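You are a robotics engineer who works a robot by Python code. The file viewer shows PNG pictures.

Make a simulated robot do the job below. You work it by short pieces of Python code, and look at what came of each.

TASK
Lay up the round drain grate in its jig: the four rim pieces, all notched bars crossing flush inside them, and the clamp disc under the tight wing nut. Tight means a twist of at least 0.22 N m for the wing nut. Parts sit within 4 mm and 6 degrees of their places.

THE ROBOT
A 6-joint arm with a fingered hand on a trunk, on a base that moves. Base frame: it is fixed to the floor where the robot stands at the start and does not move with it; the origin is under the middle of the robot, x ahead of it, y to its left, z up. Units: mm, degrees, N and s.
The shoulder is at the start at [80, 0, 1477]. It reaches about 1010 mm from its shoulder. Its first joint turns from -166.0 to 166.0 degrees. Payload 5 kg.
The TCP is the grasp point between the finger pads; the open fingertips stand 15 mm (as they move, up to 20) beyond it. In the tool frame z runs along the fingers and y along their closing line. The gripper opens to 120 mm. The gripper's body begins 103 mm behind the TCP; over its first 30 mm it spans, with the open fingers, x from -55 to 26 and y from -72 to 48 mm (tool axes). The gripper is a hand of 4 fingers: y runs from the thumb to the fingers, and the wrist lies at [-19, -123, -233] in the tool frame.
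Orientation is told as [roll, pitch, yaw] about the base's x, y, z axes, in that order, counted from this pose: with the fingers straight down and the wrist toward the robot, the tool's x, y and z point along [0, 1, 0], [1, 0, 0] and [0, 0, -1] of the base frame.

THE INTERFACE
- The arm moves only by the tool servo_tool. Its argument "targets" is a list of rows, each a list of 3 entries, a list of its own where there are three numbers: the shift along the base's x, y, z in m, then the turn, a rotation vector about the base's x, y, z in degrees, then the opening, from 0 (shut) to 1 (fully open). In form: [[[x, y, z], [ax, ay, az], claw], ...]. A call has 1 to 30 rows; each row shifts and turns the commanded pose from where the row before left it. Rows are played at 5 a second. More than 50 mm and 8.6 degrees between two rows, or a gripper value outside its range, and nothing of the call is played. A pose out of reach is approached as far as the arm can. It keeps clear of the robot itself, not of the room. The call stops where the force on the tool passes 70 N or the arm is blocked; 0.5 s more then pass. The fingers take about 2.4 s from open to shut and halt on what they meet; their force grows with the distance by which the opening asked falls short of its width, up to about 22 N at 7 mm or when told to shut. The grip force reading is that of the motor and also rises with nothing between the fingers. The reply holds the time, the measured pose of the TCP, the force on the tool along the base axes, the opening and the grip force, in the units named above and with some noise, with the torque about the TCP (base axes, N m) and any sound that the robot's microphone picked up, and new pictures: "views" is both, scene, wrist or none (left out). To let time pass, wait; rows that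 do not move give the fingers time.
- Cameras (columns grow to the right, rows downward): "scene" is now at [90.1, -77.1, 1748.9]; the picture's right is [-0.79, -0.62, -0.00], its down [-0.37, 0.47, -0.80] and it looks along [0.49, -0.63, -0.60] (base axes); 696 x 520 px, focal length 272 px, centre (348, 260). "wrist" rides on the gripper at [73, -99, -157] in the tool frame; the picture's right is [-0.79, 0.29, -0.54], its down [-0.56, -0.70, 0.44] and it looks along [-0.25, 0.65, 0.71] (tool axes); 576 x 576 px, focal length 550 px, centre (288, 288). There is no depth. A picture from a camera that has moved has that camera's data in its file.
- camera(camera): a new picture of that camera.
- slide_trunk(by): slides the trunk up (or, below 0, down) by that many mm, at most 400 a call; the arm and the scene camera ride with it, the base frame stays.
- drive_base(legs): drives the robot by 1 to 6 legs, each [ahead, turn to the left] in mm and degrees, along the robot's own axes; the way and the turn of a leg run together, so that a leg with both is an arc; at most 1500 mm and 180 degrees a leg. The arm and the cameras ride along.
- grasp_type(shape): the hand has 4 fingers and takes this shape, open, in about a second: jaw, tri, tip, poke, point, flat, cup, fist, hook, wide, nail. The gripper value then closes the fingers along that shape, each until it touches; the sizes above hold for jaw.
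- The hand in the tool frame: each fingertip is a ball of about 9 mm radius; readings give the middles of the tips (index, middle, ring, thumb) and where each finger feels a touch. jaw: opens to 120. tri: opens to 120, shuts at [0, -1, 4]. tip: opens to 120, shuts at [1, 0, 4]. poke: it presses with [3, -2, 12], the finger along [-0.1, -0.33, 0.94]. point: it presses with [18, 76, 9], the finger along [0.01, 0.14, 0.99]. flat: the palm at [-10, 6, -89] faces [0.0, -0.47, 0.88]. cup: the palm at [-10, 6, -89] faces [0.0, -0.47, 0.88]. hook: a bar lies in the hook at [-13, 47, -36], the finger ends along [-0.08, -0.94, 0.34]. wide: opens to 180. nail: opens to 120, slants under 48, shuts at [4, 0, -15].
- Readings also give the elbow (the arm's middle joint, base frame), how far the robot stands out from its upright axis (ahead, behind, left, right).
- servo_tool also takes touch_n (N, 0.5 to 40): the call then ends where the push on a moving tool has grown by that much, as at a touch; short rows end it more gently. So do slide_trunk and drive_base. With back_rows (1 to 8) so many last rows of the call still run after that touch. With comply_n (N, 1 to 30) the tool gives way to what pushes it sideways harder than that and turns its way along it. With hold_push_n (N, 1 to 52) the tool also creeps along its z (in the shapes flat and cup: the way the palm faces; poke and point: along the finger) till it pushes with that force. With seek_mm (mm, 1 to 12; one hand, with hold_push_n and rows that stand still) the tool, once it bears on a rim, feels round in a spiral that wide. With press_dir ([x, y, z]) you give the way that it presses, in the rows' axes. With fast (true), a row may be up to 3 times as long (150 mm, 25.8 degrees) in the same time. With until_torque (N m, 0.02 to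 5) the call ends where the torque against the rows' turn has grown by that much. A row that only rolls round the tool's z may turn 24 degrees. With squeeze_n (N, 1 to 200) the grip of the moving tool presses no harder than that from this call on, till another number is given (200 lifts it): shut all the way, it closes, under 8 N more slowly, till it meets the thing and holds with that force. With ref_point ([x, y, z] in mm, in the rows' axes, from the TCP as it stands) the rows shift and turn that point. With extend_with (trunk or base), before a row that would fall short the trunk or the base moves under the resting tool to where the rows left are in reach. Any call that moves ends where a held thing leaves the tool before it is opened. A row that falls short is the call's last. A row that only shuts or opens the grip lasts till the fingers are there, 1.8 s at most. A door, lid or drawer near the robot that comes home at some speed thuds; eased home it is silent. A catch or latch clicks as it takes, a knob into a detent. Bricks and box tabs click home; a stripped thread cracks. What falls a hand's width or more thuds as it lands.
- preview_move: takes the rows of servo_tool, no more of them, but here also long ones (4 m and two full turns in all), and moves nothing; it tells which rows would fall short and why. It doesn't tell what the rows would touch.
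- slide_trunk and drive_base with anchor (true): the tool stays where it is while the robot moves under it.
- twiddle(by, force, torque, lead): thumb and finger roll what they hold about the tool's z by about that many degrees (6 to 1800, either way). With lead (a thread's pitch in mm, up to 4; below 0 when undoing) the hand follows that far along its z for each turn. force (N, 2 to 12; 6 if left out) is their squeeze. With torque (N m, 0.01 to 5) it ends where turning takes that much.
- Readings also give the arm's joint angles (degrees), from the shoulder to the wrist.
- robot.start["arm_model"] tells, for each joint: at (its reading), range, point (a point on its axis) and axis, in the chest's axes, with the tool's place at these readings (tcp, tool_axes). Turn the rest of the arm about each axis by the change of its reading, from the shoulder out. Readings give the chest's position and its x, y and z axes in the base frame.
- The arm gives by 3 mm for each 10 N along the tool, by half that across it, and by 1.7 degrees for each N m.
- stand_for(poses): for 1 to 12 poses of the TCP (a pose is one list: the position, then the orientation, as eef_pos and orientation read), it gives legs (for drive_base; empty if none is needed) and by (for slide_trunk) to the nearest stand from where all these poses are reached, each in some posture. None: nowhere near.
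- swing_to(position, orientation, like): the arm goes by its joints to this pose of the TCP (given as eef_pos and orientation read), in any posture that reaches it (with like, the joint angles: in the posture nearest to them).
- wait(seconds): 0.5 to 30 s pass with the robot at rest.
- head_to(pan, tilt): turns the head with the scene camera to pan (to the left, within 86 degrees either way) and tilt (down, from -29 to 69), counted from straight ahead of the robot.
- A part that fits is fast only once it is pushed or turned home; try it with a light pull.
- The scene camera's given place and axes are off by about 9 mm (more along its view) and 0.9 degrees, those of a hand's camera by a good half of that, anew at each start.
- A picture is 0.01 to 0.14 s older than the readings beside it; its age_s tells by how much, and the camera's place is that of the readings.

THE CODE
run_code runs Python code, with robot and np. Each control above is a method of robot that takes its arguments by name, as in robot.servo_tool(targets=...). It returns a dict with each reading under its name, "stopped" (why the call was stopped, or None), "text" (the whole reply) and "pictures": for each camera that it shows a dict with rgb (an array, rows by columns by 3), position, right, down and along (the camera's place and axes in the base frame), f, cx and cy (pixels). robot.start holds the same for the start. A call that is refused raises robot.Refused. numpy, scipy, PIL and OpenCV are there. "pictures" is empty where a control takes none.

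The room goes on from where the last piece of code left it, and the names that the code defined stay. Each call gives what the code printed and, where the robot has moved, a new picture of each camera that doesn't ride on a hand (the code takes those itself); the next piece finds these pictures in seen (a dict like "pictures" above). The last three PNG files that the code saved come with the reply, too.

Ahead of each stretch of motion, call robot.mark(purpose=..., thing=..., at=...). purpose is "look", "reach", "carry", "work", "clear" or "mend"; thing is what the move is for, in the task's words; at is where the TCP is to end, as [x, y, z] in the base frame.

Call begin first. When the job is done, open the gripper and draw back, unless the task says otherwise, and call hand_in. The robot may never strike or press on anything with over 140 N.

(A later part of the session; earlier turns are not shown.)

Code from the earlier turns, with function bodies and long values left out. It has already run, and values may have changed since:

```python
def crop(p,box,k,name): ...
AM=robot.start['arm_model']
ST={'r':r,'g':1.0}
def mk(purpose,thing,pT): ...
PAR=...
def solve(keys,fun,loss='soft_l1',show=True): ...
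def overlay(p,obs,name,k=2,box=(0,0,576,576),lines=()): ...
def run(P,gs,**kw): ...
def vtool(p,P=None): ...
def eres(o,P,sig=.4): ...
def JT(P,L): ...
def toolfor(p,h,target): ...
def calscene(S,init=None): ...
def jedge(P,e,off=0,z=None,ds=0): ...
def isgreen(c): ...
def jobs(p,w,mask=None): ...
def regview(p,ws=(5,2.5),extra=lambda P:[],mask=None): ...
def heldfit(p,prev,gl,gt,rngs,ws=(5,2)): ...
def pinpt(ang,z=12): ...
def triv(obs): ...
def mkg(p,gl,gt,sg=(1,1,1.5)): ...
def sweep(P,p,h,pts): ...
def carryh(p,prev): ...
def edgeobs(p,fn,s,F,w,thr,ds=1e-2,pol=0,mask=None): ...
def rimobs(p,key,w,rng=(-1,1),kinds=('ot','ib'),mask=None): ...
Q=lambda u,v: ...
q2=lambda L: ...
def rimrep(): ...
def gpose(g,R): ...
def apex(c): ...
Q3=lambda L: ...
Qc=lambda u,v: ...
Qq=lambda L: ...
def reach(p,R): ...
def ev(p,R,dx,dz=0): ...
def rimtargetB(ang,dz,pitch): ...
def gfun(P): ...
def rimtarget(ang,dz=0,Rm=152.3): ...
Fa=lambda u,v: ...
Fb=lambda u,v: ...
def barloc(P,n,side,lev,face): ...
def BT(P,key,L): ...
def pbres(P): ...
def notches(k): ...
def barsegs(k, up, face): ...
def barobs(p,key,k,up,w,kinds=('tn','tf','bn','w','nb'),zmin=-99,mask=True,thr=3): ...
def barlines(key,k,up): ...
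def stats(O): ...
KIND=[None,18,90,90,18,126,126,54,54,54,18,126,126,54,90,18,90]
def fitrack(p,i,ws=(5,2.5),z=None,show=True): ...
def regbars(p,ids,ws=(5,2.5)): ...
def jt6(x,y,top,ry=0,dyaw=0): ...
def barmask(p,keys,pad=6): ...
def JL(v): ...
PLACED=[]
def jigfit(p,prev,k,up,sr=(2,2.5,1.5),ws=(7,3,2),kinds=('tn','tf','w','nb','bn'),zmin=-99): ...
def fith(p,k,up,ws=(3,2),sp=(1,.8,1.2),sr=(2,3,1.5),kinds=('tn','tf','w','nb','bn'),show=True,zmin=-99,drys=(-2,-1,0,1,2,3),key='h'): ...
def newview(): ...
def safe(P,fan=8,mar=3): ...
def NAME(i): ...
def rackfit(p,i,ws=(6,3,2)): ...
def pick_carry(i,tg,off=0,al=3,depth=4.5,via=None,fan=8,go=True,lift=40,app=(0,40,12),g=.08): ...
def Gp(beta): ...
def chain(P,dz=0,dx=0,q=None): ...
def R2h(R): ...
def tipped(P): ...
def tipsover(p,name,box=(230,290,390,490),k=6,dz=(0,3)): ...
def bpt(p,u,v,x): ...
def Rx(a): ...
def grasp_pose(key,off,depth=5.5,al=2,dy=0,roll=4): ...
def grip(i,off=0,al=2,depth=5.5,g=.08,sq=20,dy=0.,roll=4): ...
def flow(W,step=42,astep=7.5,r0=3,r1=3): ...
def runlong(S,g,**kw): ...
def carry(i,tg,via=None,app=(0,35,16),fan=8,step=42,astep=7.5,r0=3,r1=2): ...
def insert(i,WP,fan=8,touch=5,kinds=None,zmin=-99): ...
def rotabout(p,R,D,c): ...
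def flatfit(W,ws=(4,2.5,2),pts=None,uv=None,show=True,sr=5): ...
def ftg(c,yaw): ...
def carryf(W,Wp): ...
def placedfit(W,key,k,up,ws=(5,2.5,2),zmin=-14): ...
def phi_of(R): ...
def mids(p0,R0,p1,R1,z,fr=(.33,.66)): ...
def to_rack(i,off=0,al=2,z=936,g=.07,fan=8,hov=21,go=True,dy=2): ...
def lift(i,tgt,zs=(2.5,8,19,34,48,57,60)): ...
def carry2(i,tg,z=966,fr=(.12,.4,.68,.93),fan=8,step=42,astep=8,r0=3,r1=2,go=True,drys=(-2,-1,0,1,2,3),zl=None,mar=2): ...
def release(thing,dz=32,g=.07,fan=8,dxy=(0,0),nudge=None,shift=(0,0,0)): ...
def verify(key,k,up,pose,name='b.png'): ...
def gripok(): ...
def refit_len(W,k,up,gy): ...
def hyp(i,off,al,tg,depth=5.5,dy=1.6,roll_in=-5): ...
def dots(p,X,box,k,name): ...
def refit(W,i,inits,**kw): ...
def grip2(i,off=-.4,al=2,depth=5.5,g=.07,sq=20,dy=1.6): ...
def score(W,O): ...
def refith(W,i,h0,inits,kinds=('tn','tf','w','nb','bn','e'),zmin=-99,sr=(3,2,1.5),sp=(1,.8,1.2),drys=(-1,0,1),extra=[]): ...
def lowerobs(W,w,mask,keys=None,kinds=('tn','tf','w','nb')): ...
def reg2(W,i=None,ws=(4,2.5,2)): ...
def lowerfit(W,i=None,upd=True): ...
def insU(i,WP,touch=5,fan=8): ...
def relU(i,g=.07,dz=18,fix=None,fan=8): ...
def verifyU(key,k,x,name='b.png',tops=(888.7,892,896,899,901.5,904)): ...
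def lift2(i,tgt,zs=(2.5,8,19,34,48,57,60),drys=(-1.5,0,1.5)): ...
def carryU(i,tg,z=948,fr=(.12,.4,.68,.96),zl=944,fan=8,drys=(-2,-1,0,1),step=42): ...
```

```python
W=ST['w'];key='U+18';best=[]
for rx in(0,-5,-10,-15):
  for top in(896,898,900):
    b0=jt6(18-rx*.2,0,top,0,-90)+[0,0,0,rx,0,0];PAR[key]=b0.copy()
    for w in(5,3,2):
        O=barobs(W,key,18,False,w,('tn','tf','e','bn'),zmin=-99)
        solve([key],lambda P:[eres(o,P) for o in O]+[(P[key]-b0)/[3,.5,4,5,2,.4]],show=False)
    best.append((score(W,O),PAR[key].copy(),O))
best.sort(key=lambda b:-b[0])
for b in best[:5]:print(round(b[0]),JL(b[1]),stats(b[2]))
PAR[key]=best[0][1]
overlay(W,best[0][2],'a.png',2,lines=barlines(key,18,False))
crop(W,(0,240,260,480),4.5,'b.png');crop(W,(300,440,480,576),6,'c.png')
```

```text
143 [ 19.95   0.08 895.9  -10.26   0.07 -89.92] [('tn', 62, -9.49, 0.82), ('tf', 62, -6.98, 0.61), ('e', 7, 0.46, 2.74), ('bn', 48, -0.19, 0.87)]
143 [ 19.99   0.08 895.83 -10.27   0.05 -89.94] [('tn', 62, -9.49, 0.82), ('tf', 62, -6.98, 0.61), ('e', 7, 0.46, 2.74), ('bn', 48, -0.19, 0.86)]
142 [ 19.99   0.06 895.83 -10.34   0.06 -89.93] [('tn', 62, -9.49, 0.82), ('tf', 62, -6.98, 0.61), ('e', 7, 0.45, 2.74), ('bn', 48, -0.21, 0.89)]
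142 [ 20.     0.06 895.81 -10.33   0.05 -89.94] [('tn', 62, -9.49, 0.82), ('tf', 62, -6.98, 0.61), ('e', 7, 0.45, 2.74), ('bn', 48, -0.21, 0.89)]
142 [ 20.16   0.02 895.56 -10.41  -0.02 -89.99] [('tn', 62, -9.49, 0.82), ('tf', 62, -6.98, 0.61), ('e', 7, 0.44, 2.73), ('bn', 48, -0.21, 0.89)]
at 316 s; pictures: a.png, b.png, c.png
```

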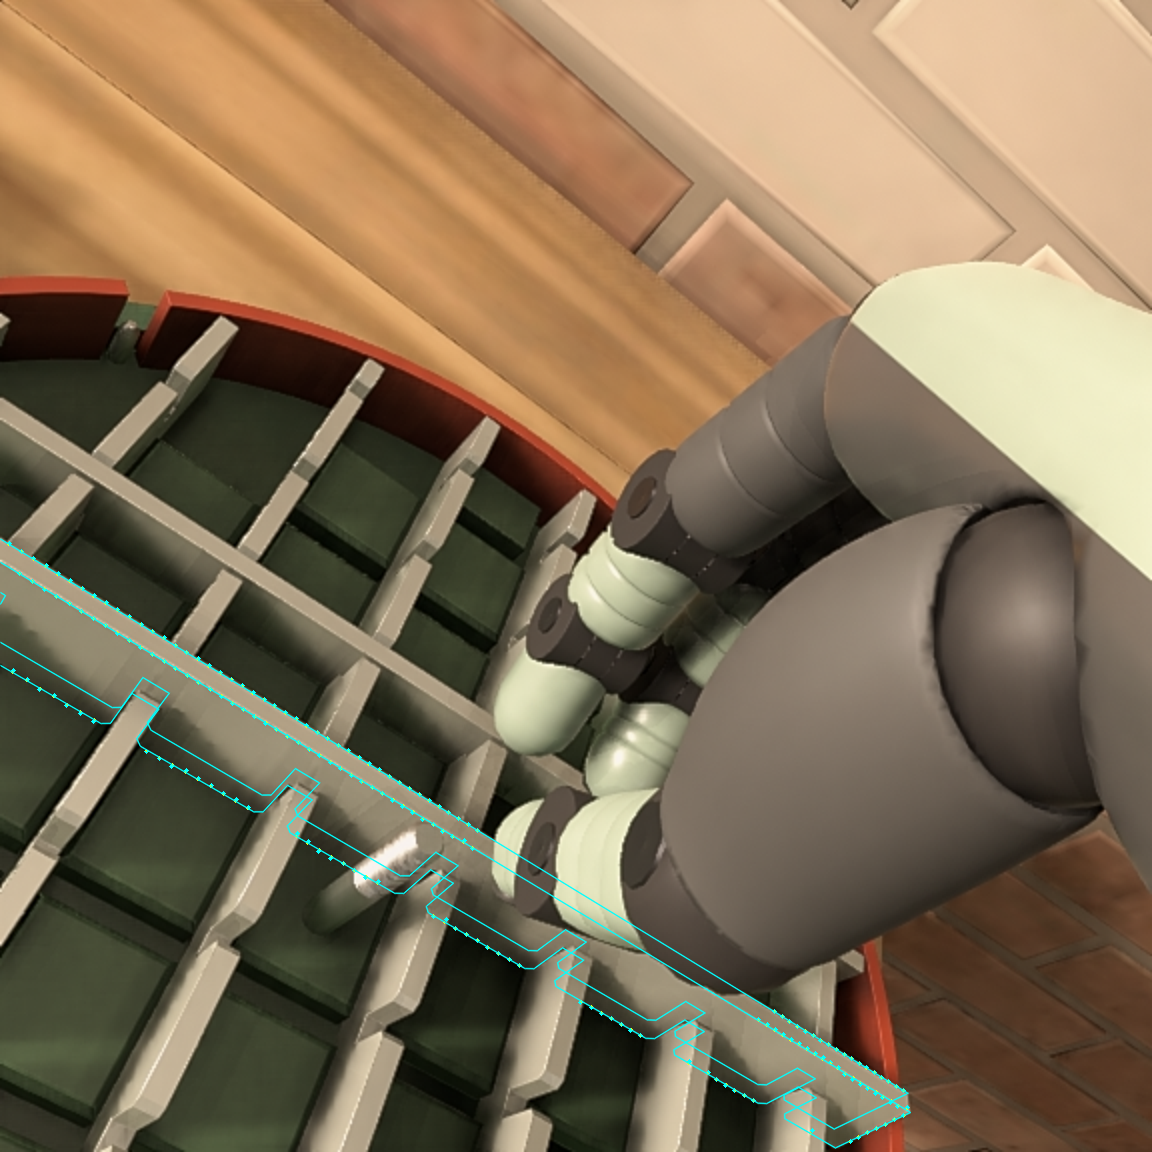

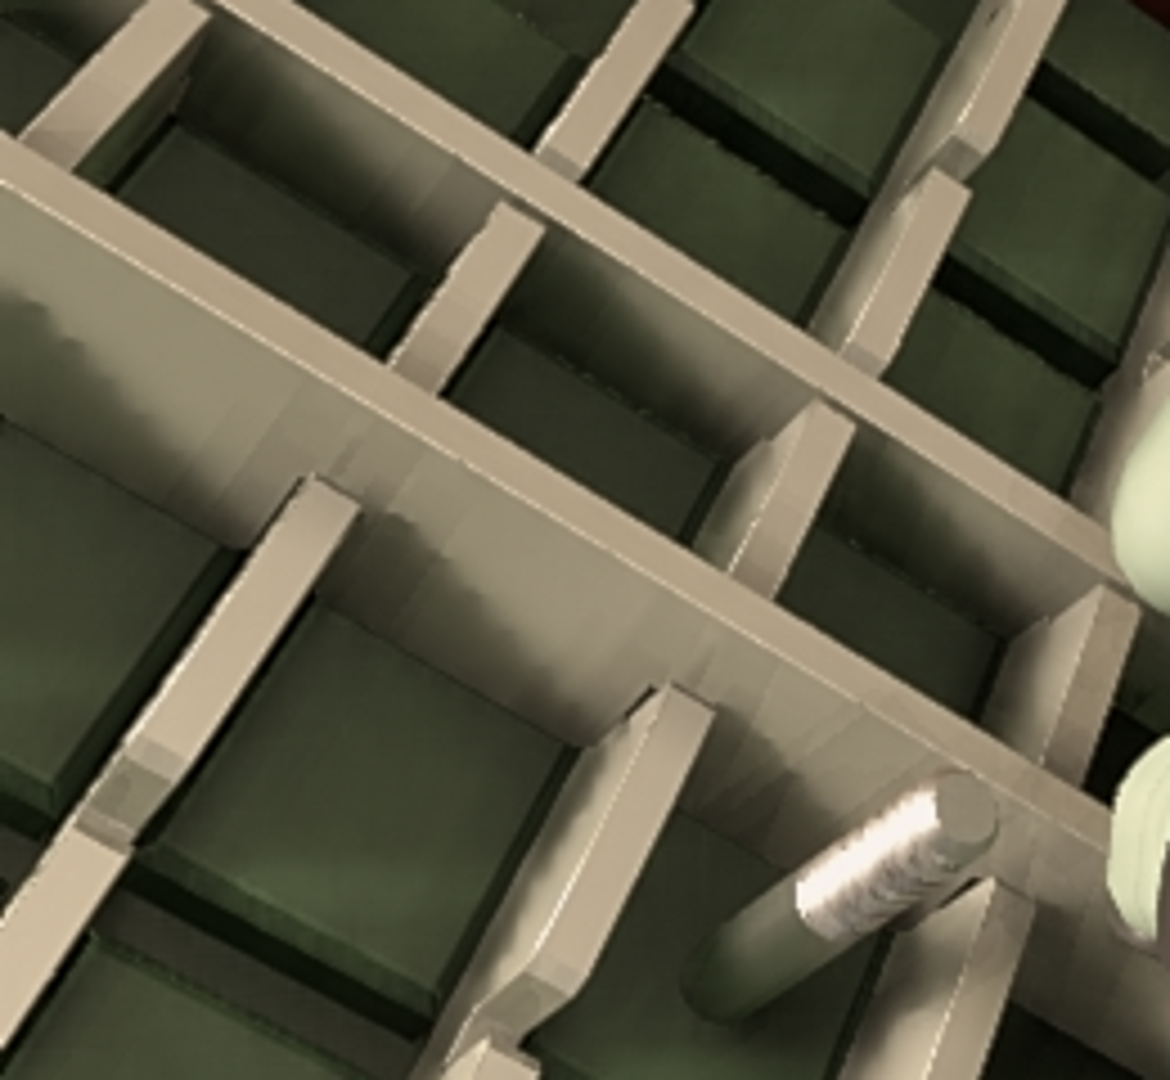

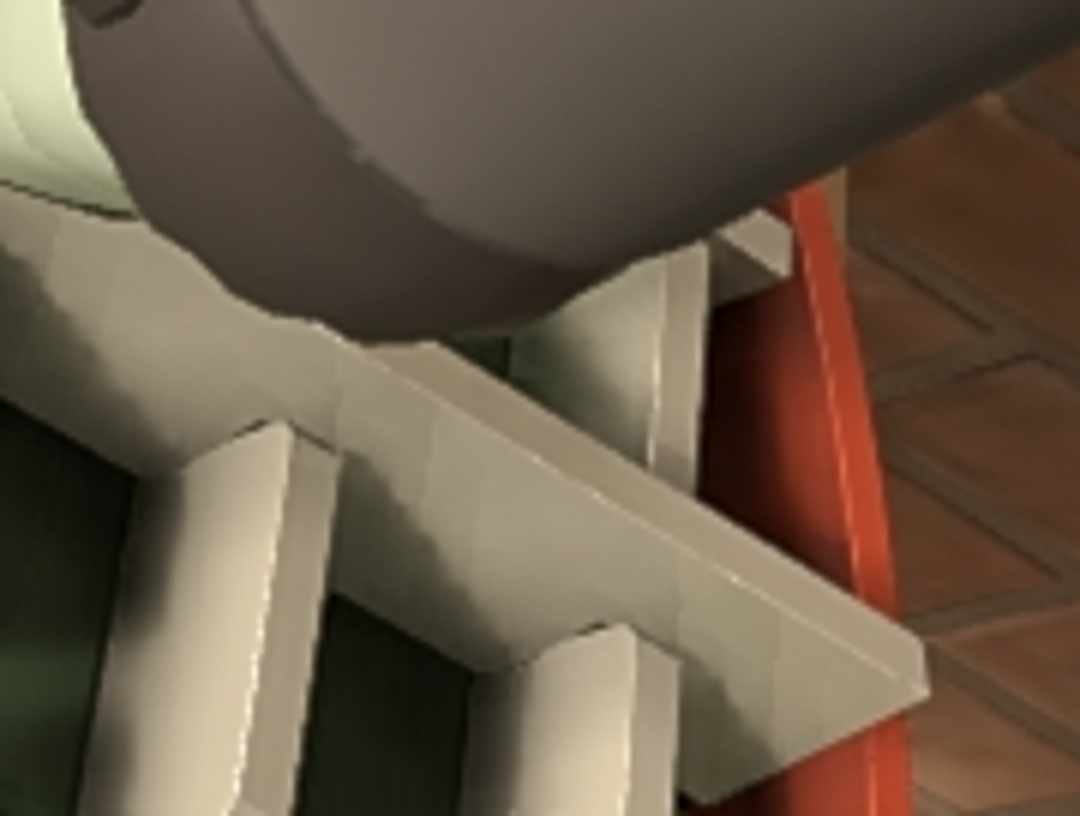

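```python
def tipsT(W=None):
    W=W or ST['w'];t,R=vtool(W);return np.array([t+R@np.array(f) for f in ST['r']['fingertips']])
def JP(p): return JL(np.r_[p,0,0,0])[:3]
tp=tipsT();print([np.round(JP(x),1) for x in tp])
p0,R0=vtool(ST['w']);fm=tp[:2].mean(0)
def at(x,y,z): return (p0+np.r_[JT(PAR,[x,y,0])[:2],z]-fm,R0)
P=[(p0,R0),at(30,-30,920),at(30,-36,910),at(29.6,-36,903),at(28.6,-36,899.5),at(28.2,-36,897.5)]
safe(P);mk('work','notched bar (press flush)',P[-1][0])
r=run(P,[.07]*5,touch_n=8)
W=verifyU('U+18',18,18)
```

```text
[array([ 31.6,  -8.4, 928. ]), array([ 31.4, -31.5, 927.8]), array([  4.1, -52.1, 999.3]), array([  5.4, -20. , 928.6])]
Traceback (most recent call last):
  File "code19", line 15, in check
    q,e=ik(A.T@(RTB@pT-c),A.T@RTB@RT,qi)
        ~~^^^^^^^^^^^^^^^^^^^^^^^^^^^^^^
  File "code4", line 26, in ik
    r=least_squares(f,np.array(qi,float)[idx],method='lm')
  File "code4", line 24, in f
    q=np.zeros(7);q[idx]=x;pp,RR=fk(q)
                                 ~~^^^
  File "code4", line 14, in fk
    P.append(R@JP[i]+t)
               ~~^^^
TypeError: 'function' object is not subscriptable
at 316 s; pictures: none, as the robot has not moved
```

```python
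jl3=JP
JP=np.array(AM['point'])
safe(P);mk('work','notched bar (press flush)',P[-1][0])
r=run(P,[.07]*5,touch_n=8)
W=verifyU('U+18',18,18);print([np.round(jl3(x),1) for x in tipsT()])
```

```text
vet: joint margin 40 fan 68 ikerr 0.0
t 318.5 T [ 876.8 -122.9  903.6] oriT [-0.6 -5.  -0.1] F_T [1.8 1.  1.3] M [-0.01 -0.03  0.01] gap 9.1 ff 0.1 q [19.5, 14.3, 0.0, 95.9, 15.8, -71.0, -23.3] stop None
   pose [ 877.03 -122.34  903.24] err [ 0.48 -0.66  1.57] [ 0.01 -0.14  0.07] tips [11.0, 12.9, 5.2] [-0.1, -13.7, 2.3] ['touch: [[14.1, 8.8, 11.5], [-10.5, 6.3, 8.0], -, -]']
reg [-0.04  0.14 -0.07  0.07  0.16 -0.04] [(25, 0.0), (31, -0.78)] [('L18', 'tn', 38, 0.4), ('L18', 'tf', 46, -0.1), ('L90', 'tn', 22, -0.3), ('L90', 'tf', 20, 0.2), ('R90', 'tn', 5, -0.2), ('R90', 'tf', 5, 0.2), ('R18', 'tn', 38, -0.2), ('R18', 'tf', 28, 0.1), ('R126', 'tn', 4, 0.1), ('R126', 'tf', 3, 0.1), ('L54', 'tn', 31, -0.5), ('L54', 'tf', 30, 0.1), ('R54', 'tn', 9, -0.1), ('R54', 'tf', 8, -0.2), ('U+54', 'tn', 47, -0.8), ('U+54', 'tf', 48, -0.4)]
U+18 [ 18.93   0.16 897.25  -4.03   0.44 -89.68] sc 72 [('tn', 48, 0.18, 0.14), ('tf', 51, -0.39, 0.06), ('e', 2, -0.25, 0.59)]
[array([ 29.3, -25.3, 899. ]), array([ 29.9, -46.8, 900.5]), array([  2.1, -68.4, 968.3]), array([  2.5, -36.5, 899.7])]
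at 319 s; pictures: scene, b.png
```

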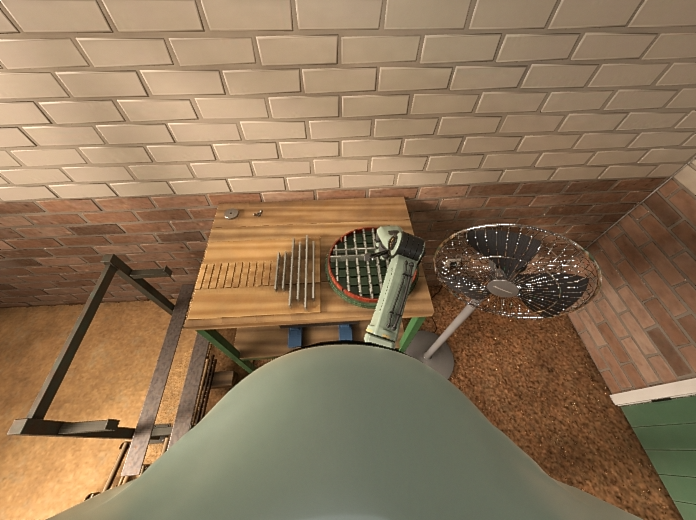

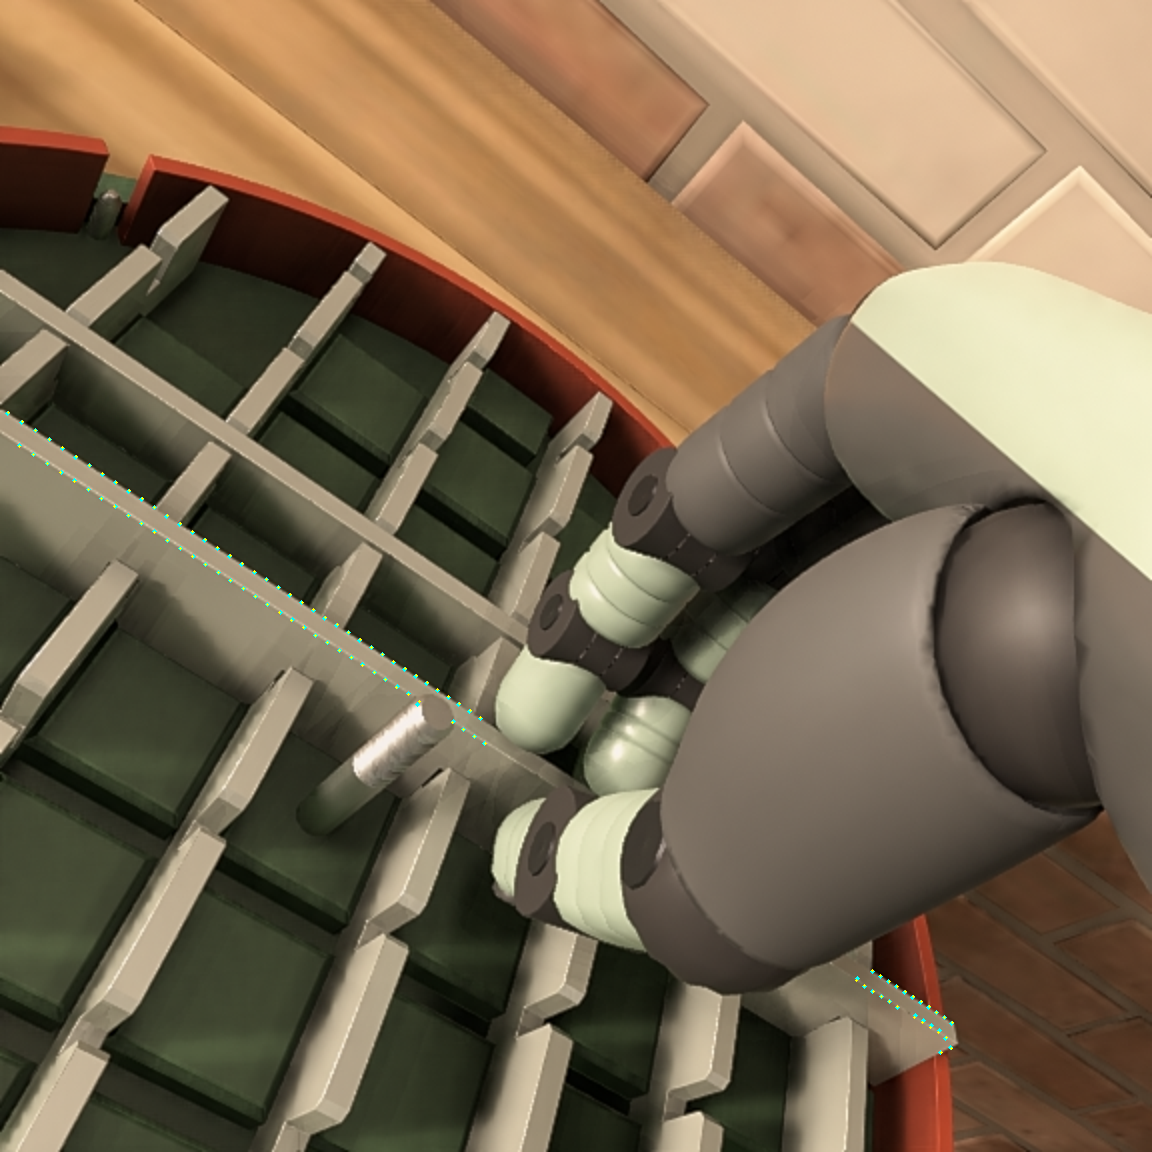

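```python
p0,R0=vtool(ST['w'])
P=[(p0,R0),(p0+[-1.8,0,0],R0),(p0+[-3.5,0,-.3],R0)]
r=run(P,[.07]*2,touch_n=9)
W=verifyU('U+18',18,18);print([np.round(jl3(x),1) for x in tipsT()])
```

```text
t 319.4 T [ 874.  -122.7  902.9] oriT [-0.6 -5.3 -0.1] F_T [4.2 0.6 3.1] M [ 0.02 -0.06 -0.03] gap 9.0 ff 0.1 q [19.6, 13.9, 0.0, 96.5, 15.9, -71.1, -23.4] stop None
   pose [ 874.19 -122.01  903.18] err [0.7  0.19 0.3 ] [-0.11 -0.37  0.04] tips [11.5, 14.8, 4.6] [-0.1, -13.7, 2.3] ['touch: [[13.6, 9.6, 10.2], [-11.8, 7.8, 8.2], -, -]']
reg [ 0.03  0.22  0.42  0.13  0.23 -0.06] [(27, 0.0), (33, -0.78)] [('L18', 'tn', 40, 0.3), ('L18', 'tf', 47, -0.1), ('L90', 'tn', 22, -0.3), ('L90', 'tf', 21, 0.2), ('R90', 'tn', 5, -0.1), ('R90', 'tf', 6, 0.2), ('R18', 'tn', 36, -0.2), ('R18', 'tf', 29, 0.2), ('R126', 'tn', 4, 0.2), ('R126', 'tf', 4, 0.0), ('L54', 'tn', 32, -0.6), ('L54', 'tf', 30, 0.1), ('R54', 'tn', 9, -0.1), ('R54', 'tf', 8, -0.1), ('U+54', 'tn', 47, -0.8), ('U+54', 'tf', 48, -0.4)]
U+18 [ 18.45   0.11 896.97  -1.76   0.33 -89.88] sc 83 [('tn', 48, 0.16, 0.05), ('tf', 49, -0.38, 0.07), ('e', 2, -0.19, 0.56)]
[array([ 28.3, -24.5, 900.2]), array([ 29.1, -47.9, 899.8]), array([ -0.9, -68. , 968.7]), array([ -0.2, -36.1, 900.1])]
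at 319 s; pictures: scene, b.png
```

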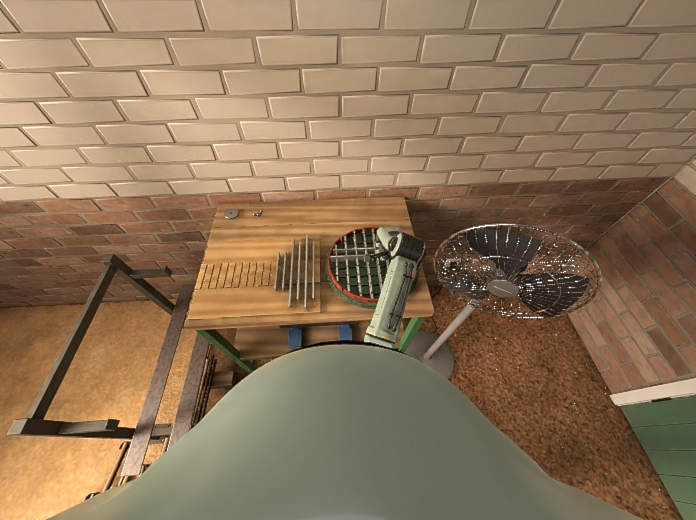

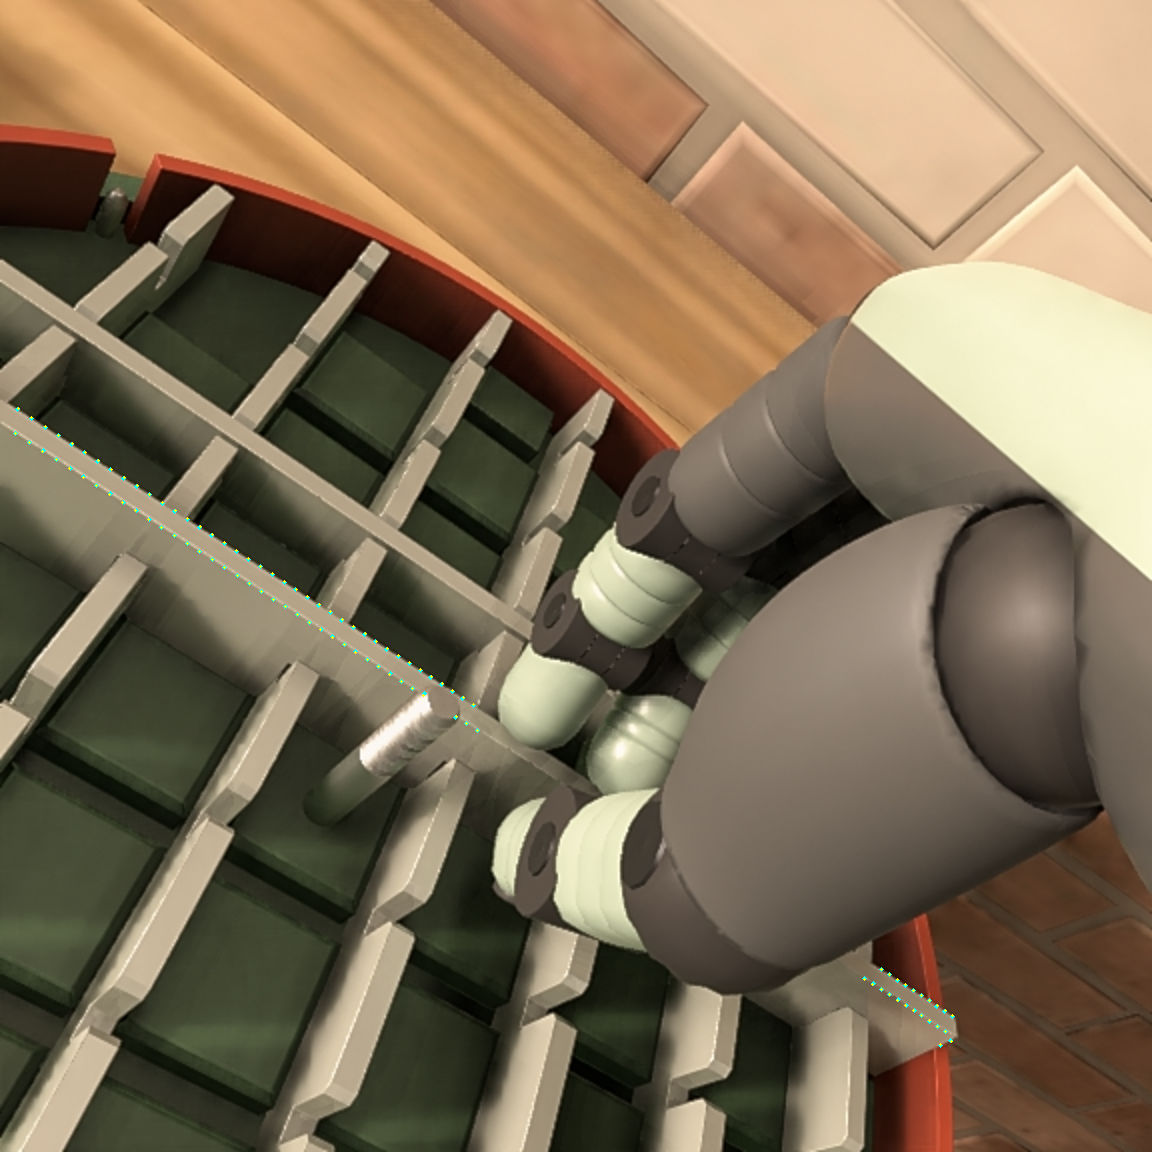

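```python
def leanfit(W,key,k,x,rxs=(0,-5,-10,5,10),tops=(889,893,896,899)):
    best=[]
    for rx in rxs:
      for top in tops:
        b0=jt6(x-rx*.2,0,top,0,-90)+[0,0,0,rx,0,0];PAR[key]=b0.copy()
        for w in(5,3,2):
            O=barobs(W,key,k,False,w,('tn','tf','e','bn'),zmin=-99)
            solve([key],lambda P:[eres(o,P) for o in O]+[(P[key]-b0)/[3,.5,4,5,2,.4]],show=False)
        best.append((score(W,O),PAR[key].copy(),O))
    best.sort(key=lambda b:-b[0])
    PAR[key]=best[0][1]
    for b in best[:3]:print(round(b[0]),JL(b[1]))
    print('corners',[np.round(jl3(BT(PAR,key,[xx,yy,zz])),1) for xx in(-120,120) for yy,zz in((-2.45,-25),(2.45,-25),(2.45,0))])
    overlay(W,best[0][2],'a.png',2,lines=barlines(key,k,False))
leanfit(ST['w'],'U+18',18,18,rxs=(-5,-10),tops=(895,897))
crop(ST['w'],(0,190,260,430),4.5,'b.png')
```

```text
115 [ 18.83   0.05 896.37  -8.28   0.31 -89.85]
114 [ 18.71   0.07 896.51  -8.21   0.36 -89.82]
114 [ 18.79   0.06 896.4   -8.24   0.33 -89.85]
corners [array([ 12.5, 120.2, 872.6]), array([ 17.4, 120.2, 871.9]), array([ 21. , 120.1, 896.7]), array([  13.1, -119.8,  871.3]), array([  17.9, -119.8,  870.6]), array([  21.5, -119.9,  895.4])]
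at 319 s; pictures: a.png, b.png
```

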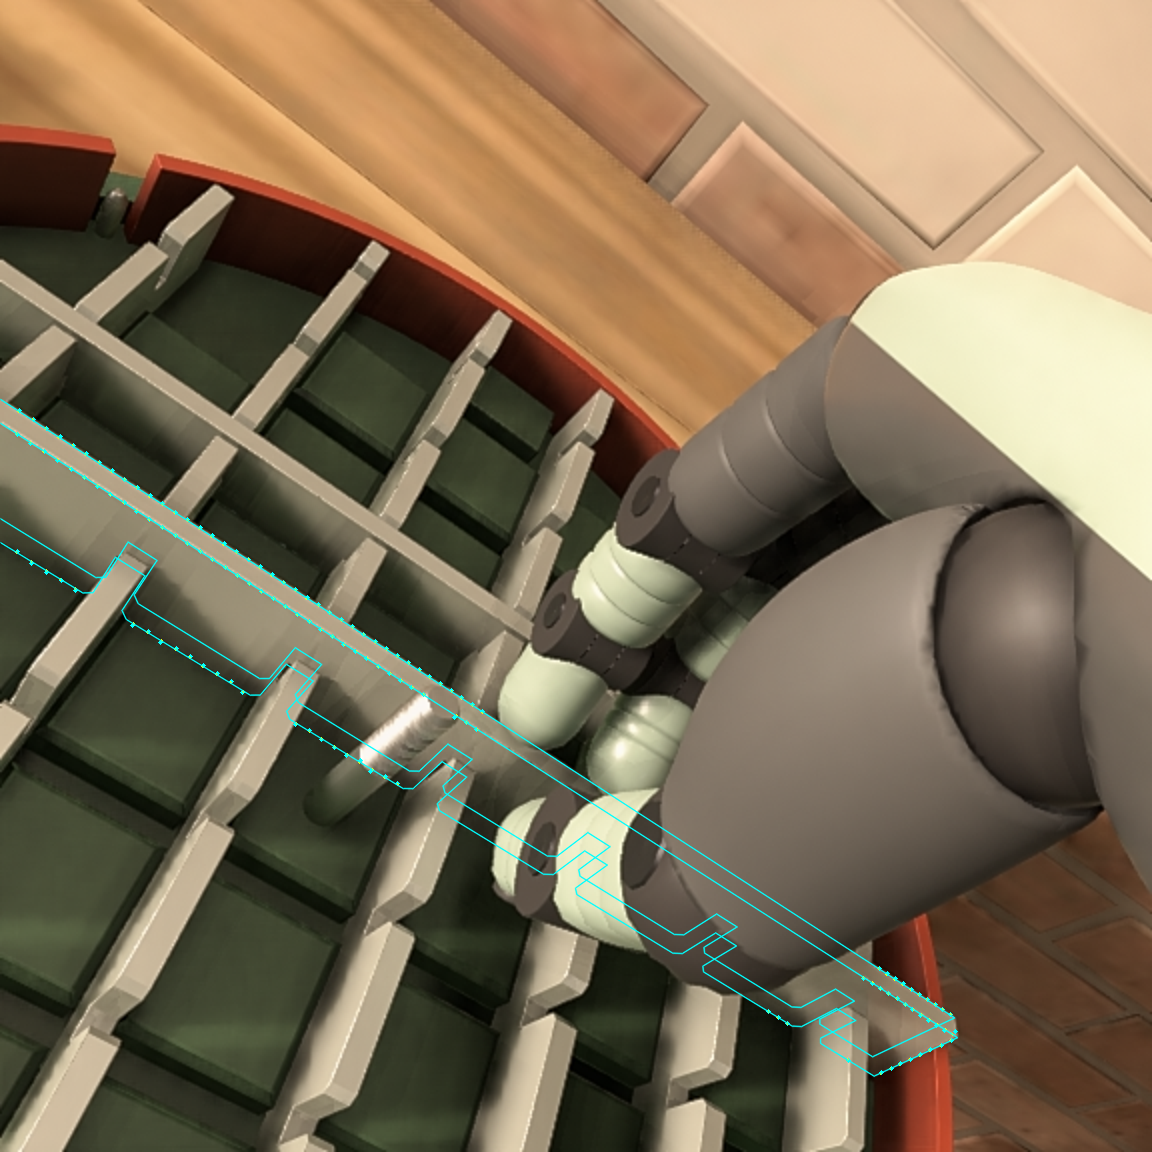

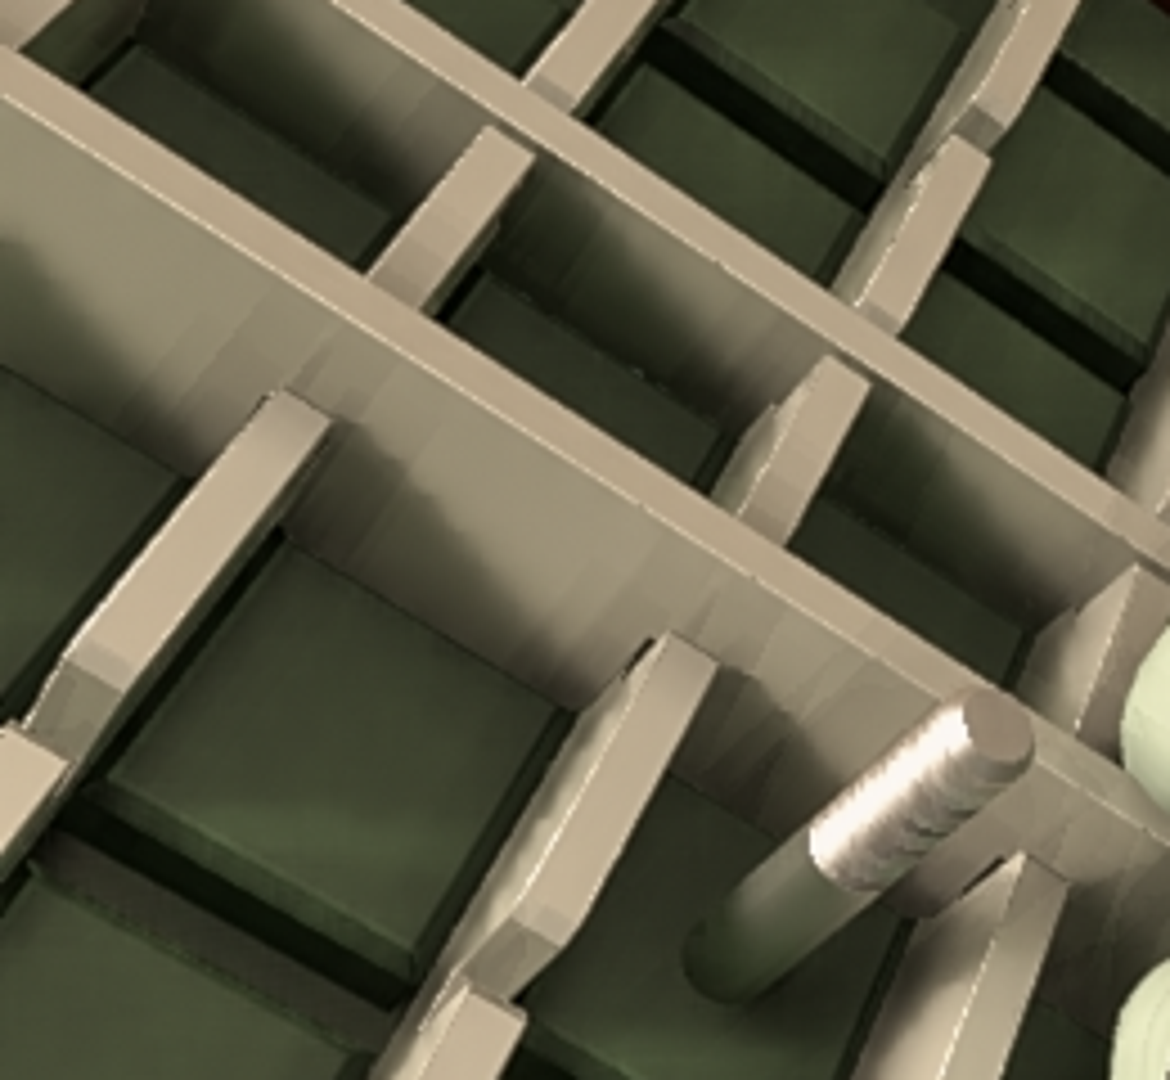

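```python
p0,R0=vtool(ST['w'])
P=[(p0,R0),(p0+[-.3,0,-2.2],R0),(p0+[-2.5,0,-2],R0),(p0+[-4.5,0,-1.2],R0)]
r=run(P,[.07]*3,touch_n=10)
W=verifyU('U+18',18,18);print([np.round(jl3(x),1) for x in tipsT()])
```

```text
t 320.5 T [ 868.5 -121.8  901.9] oriT [-0.6 -5.2 -0.1] F_T [0.9 0.5 2.9] M [-0.02  0.02 -0.01] gap 9.1 ff 0.0 q [19.9, 13.1, 0.0, 97.3, 16.1, -71.3, -23.6] stop None
   pose [ 868.5  -121.86  901.78] err [-1.22 -0.07 -0.62] [-0.11 -0.14  0.03] tips [11.6, 12.5, 3.9] [-0.1, -13.7, 2.3] ['touch: [[15.2, 11.9, 14.2], [-16.5, 7.7, 12.1], -, -]']
reg [-0.71 -0.06 -0.15  0.11  0.18 -0.04] [(28, 0.08), (31, -0.99)] [('L18', 'tn', 40, 0.3), ('L18', 'tf', 48, -0.1), ('L90', 'tn', 22, -0.3), ('L90', 'tf', 22, 0.2), ('R90', 'tn', 5, -0.1), ('R90', 'tf', 5, 0.1), ('R18', 'tn', 36, -0.2), ('R18', 'tf', 32, 0.2), ('R126', 'tn', 3, 0.3), ('R126', 'tf', 4, 0.1), ('L54', 'tn', 34, -0.6), ('L54', 'tf', 32, 0.1), ('R54', 'tn', 9, -0.2), ('R54', 'tf', 9, -0.1), ('U+54', 'tn', 48, -0.8), ('U+54', 'tf', 50, -0.4)]
U+18 [ 17.72  -0.09 887.85   0.82   0.06 -90.09] sc 88 [('tn', 50, -0.13, 0.07), ('tf', 48, 0.38, 0.07), ('e', 2, 0.09, 0.06)]
[array([ 19.6, -24.5, 898.7]), array([ 18.1, -47. , 900.2]), array([ -7.3, -68.2, 966.7]), array([ -6.7, -36.3, 898.1])]
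at 321 s; pictures: scene, b.png
```

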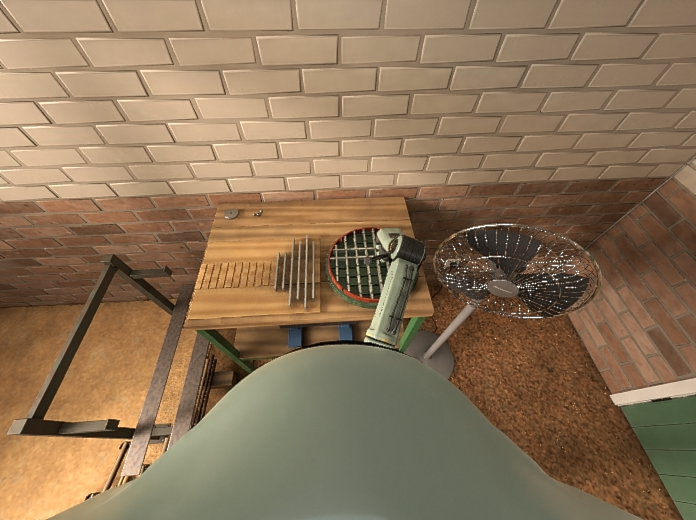

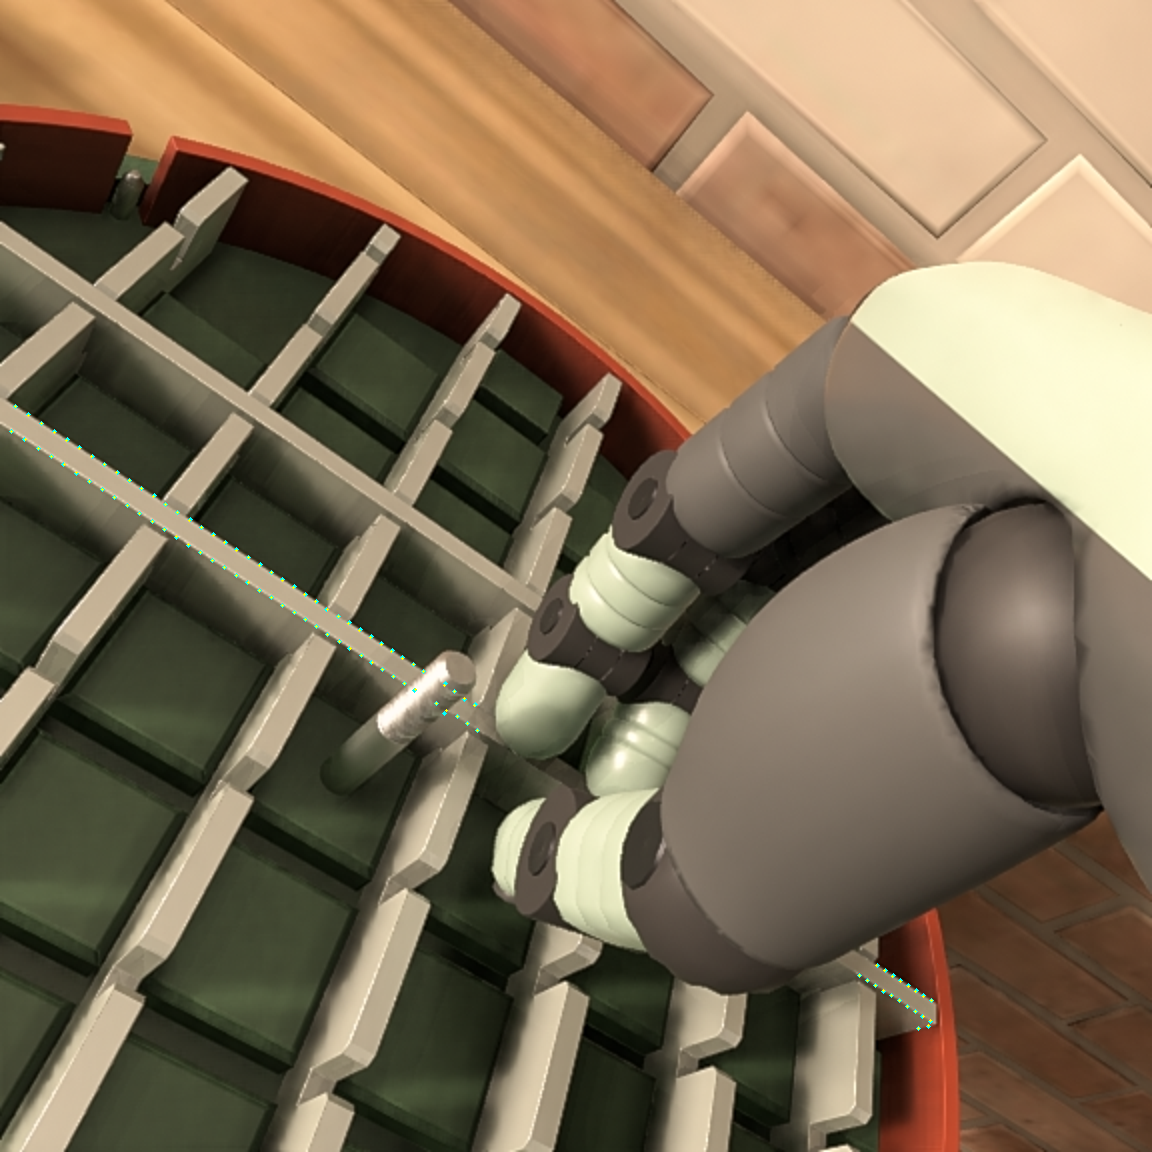

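```python
PLACED.append(('U+18',18));PAR['U+18']=jt6(17.6,0,888.4,0,-90);PAR['U+54']=jt6(53.9,0,888.3,0,-90)
def to_rack2(i,off=0,al=2,z=936,g=.07,fan=8,hov=21,dy=1.5,rise=0):
    p0,R0=ST['pose']
    pg,Rg=grasp_pose('b%d'%i,off,5.5,al,dy,0);ph=pg+[0,0,hov]
    p1=p0+[0,0,rise]
    M=mids(p1,R0,ph,Rg,z,(.15,.4,.65,.9));M[-1][0][2]=min(z,922)
    S=([(p0,R0),(p0+[0,0,rise*.35],R0)] if rise else [])+flow([(p1,R0)]+M+[(ph,Rg)],step=47,astep=8.2,r0=1,r1=2)
    safe(S,fan,2);print(len(S))
    mk('reach',NAME(i),pg)
    r=run(S,[g]*(len(S)-1))
    W=newview();O=rackfit(W,i)
    overlay(W,O,'a.png',2,lines=barlines('b%d'%i,KIND[i],i<=8)+(barlines('b%d'%(i+1),KIND[i+1],i<8) if i<16 else []));return W
for j in range(11,17): PAR['b%d'%j][0]+=.8
W=to_rack2(11,off=0,z=940,rise=31)
```

```text
vet: joint margin 19 fan 69 ikerr 0.0
16
t 324.0 T [848.5 250.6 903.3] oriT [-2.2  0.1 89.8] F_T [0.1 0.9 0.5] M [ 0.02 -0.01  0.01] gap 7.5 ff 0.0 q [-12.0, 27.5, 0.0, 77.7, 36.3, -95.7, -75.6] stop None
   pose [847.85 249.92 902.95] err [-0.06  0.92 -1.55] [-0.16 -0.13  0.14] tips [11.0, 12.9, 4.5] [-0.1, -13.7, 2.3] []
b11 [848.57 247.15 884.3    0.51   0.    -0.38] d [0.51 0.85 0.   0.51 0.   0.01] sc 107 [('tn', 25, -0.08, 0.05), ('tf', 25, 0.08, 0.09), ('e', 9, -0.05, 0.11), ('w', 8, 0.11, 0.15), ('nb', 4, 0.19, 0.09)]
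at 324 s; pictures: scene, a.png
```

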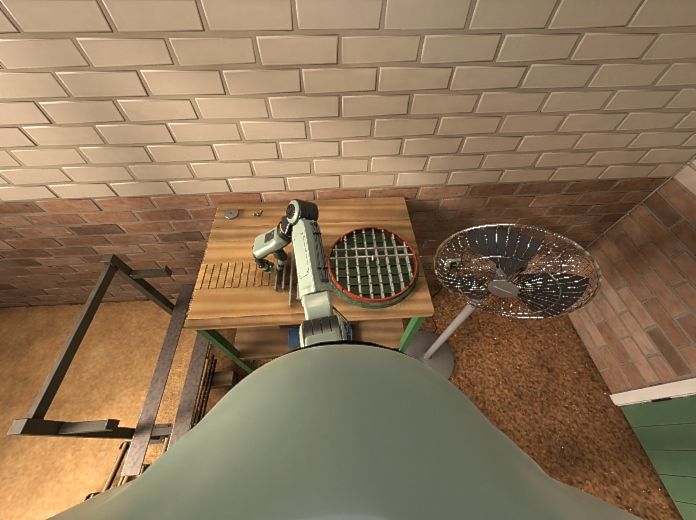

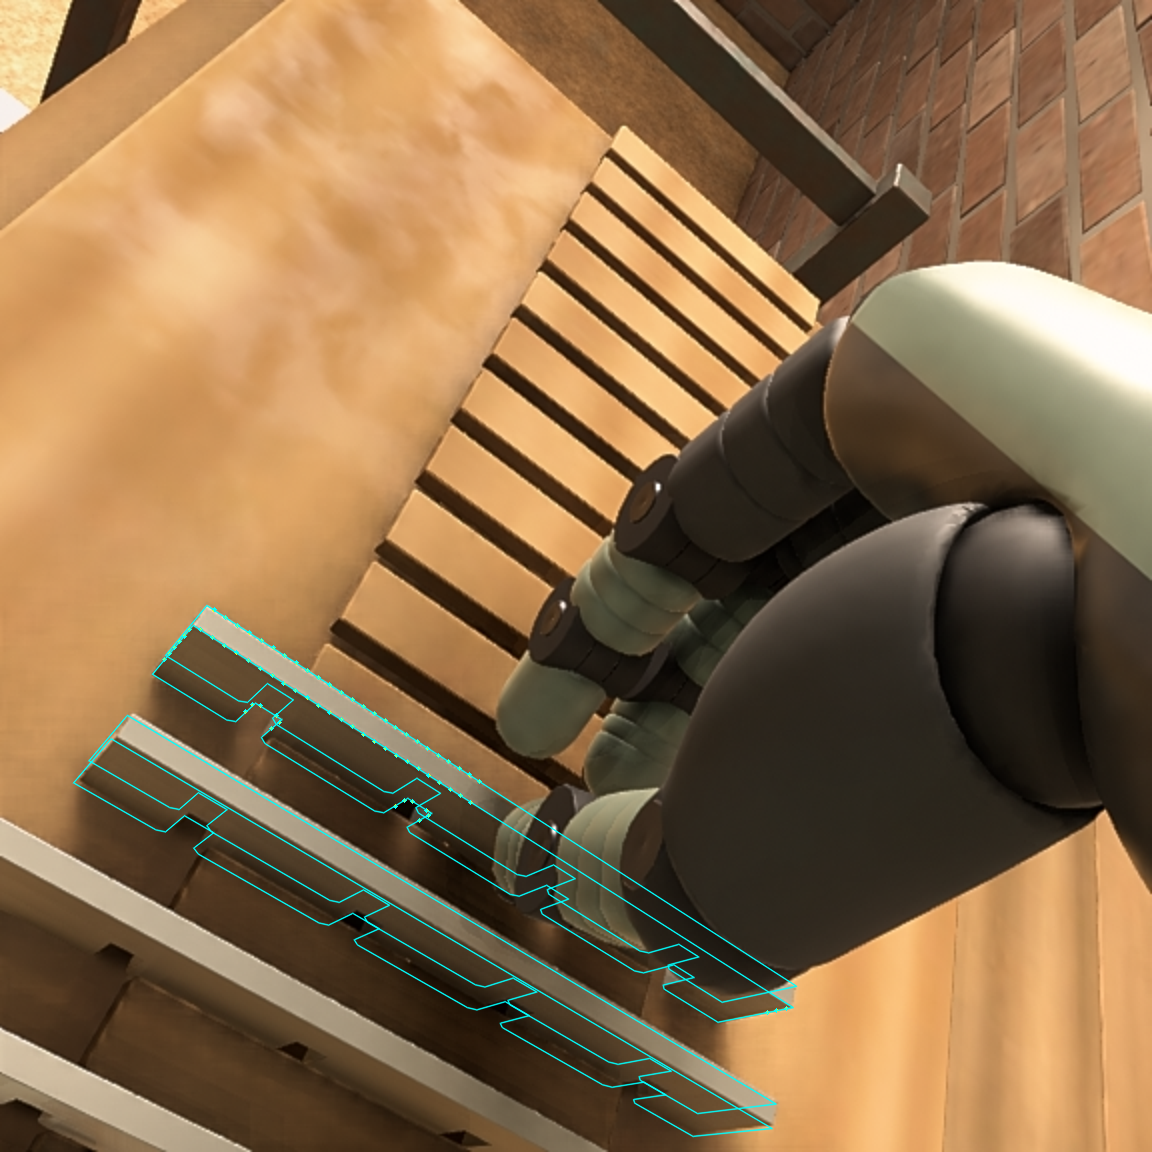

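```python
W=grip2(11,off=0,dy=1.3,depth=5.2);gripok()
W=lift2(11,JT(PAR,[126,0,30]));gripok()
```

```text
vet: joint margin 20 fan 313 ikerr 0.0
t 326.1 T [848.8 248.7 883.7] oriT [-2.2 -0.1 89.6] F_T [-0.3 -1.1 -0.4] M [ 0.    0.   -0.01] gap 1.8 ff 19.4 q [-11.9, 27.2, 0.0, 74.9, 36.3, -93.1, -77.4] stop None
   pose [848.21 249.15 883.54] err [-0.22 -0.55 -0.28] [ 0.03 -0.18 -0.01] tips [11.4, 7.6, 6.1] [-0.1, -10.2, 3.7] ['touch: [[11.3, 2.2, 4.8], [-10.8, 2.6, 3.7], -, [0.2, -3.4, 2.3]]']
[[11.4, 7.6, 6.1], [-10.4, 7.9, 3.8], [-33.3, -8.0, -72.0], [-0.1, -10.2, 3.7]]
h [847.49 248.74 884.58  -2.87  -0.08  -0.19] d [-1.08  1.59  0.28 -3.38 -0.09  0.19] grip in bar [ 0.88 -0.5  -5.78] sc 91 [('tn', 21, 0.04, 0.04), ('tf', 20, -0.12, 0.1), ('e', 6, 0.03, 0.1), ('w', 8, 0.02, 0.2), ('nb', 4, 0.13, 0.19)]
vet: joint margin 15 fan 312 ikerr 0.0
t 327.8 T [849.3 248.5 942.2] oriT [-2.3  0.  89.7] F_T [-0.8 -0.6  0.1] M [-0.02  0.    0.01] gap 1.8 ff 19.9 q [-11.9, 28.9, 0.0, 82.4, 36.9, -100.4, -72.1] stop None
   pose [848.98 248.83 943.03] err [ 0.78 -0.32 -0.51] [-0.04 -0.08  0.05] tips [11.4, 7.6, 6.1] [-0.1, -10.2, 3.7] ['touch: [[11.2, 2.2, 3.8], [-10.9, 1.7, 2.7], -, [0.1, -3.4, 2.3]]']
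h [848.2  248.77 943.57  -4.2   -0.22   0.29] d [-0.07  0.35 -0.5  -1.29 -0.06  0.43] grip in bar [ 0.94 -0.76 -5.32] sc 117 [('tn', 21, -0.07, 0.05), ('tf', 20, 0.05, 0.13), ('w', 12, -0.02, 0.16), ('nb', 4, 0.7, 0.02), ('bn', 17, -0.12, 0.11), ('e', 8, 0.07, 0.06)]
at 328 s; pictures: scene, a.png
```

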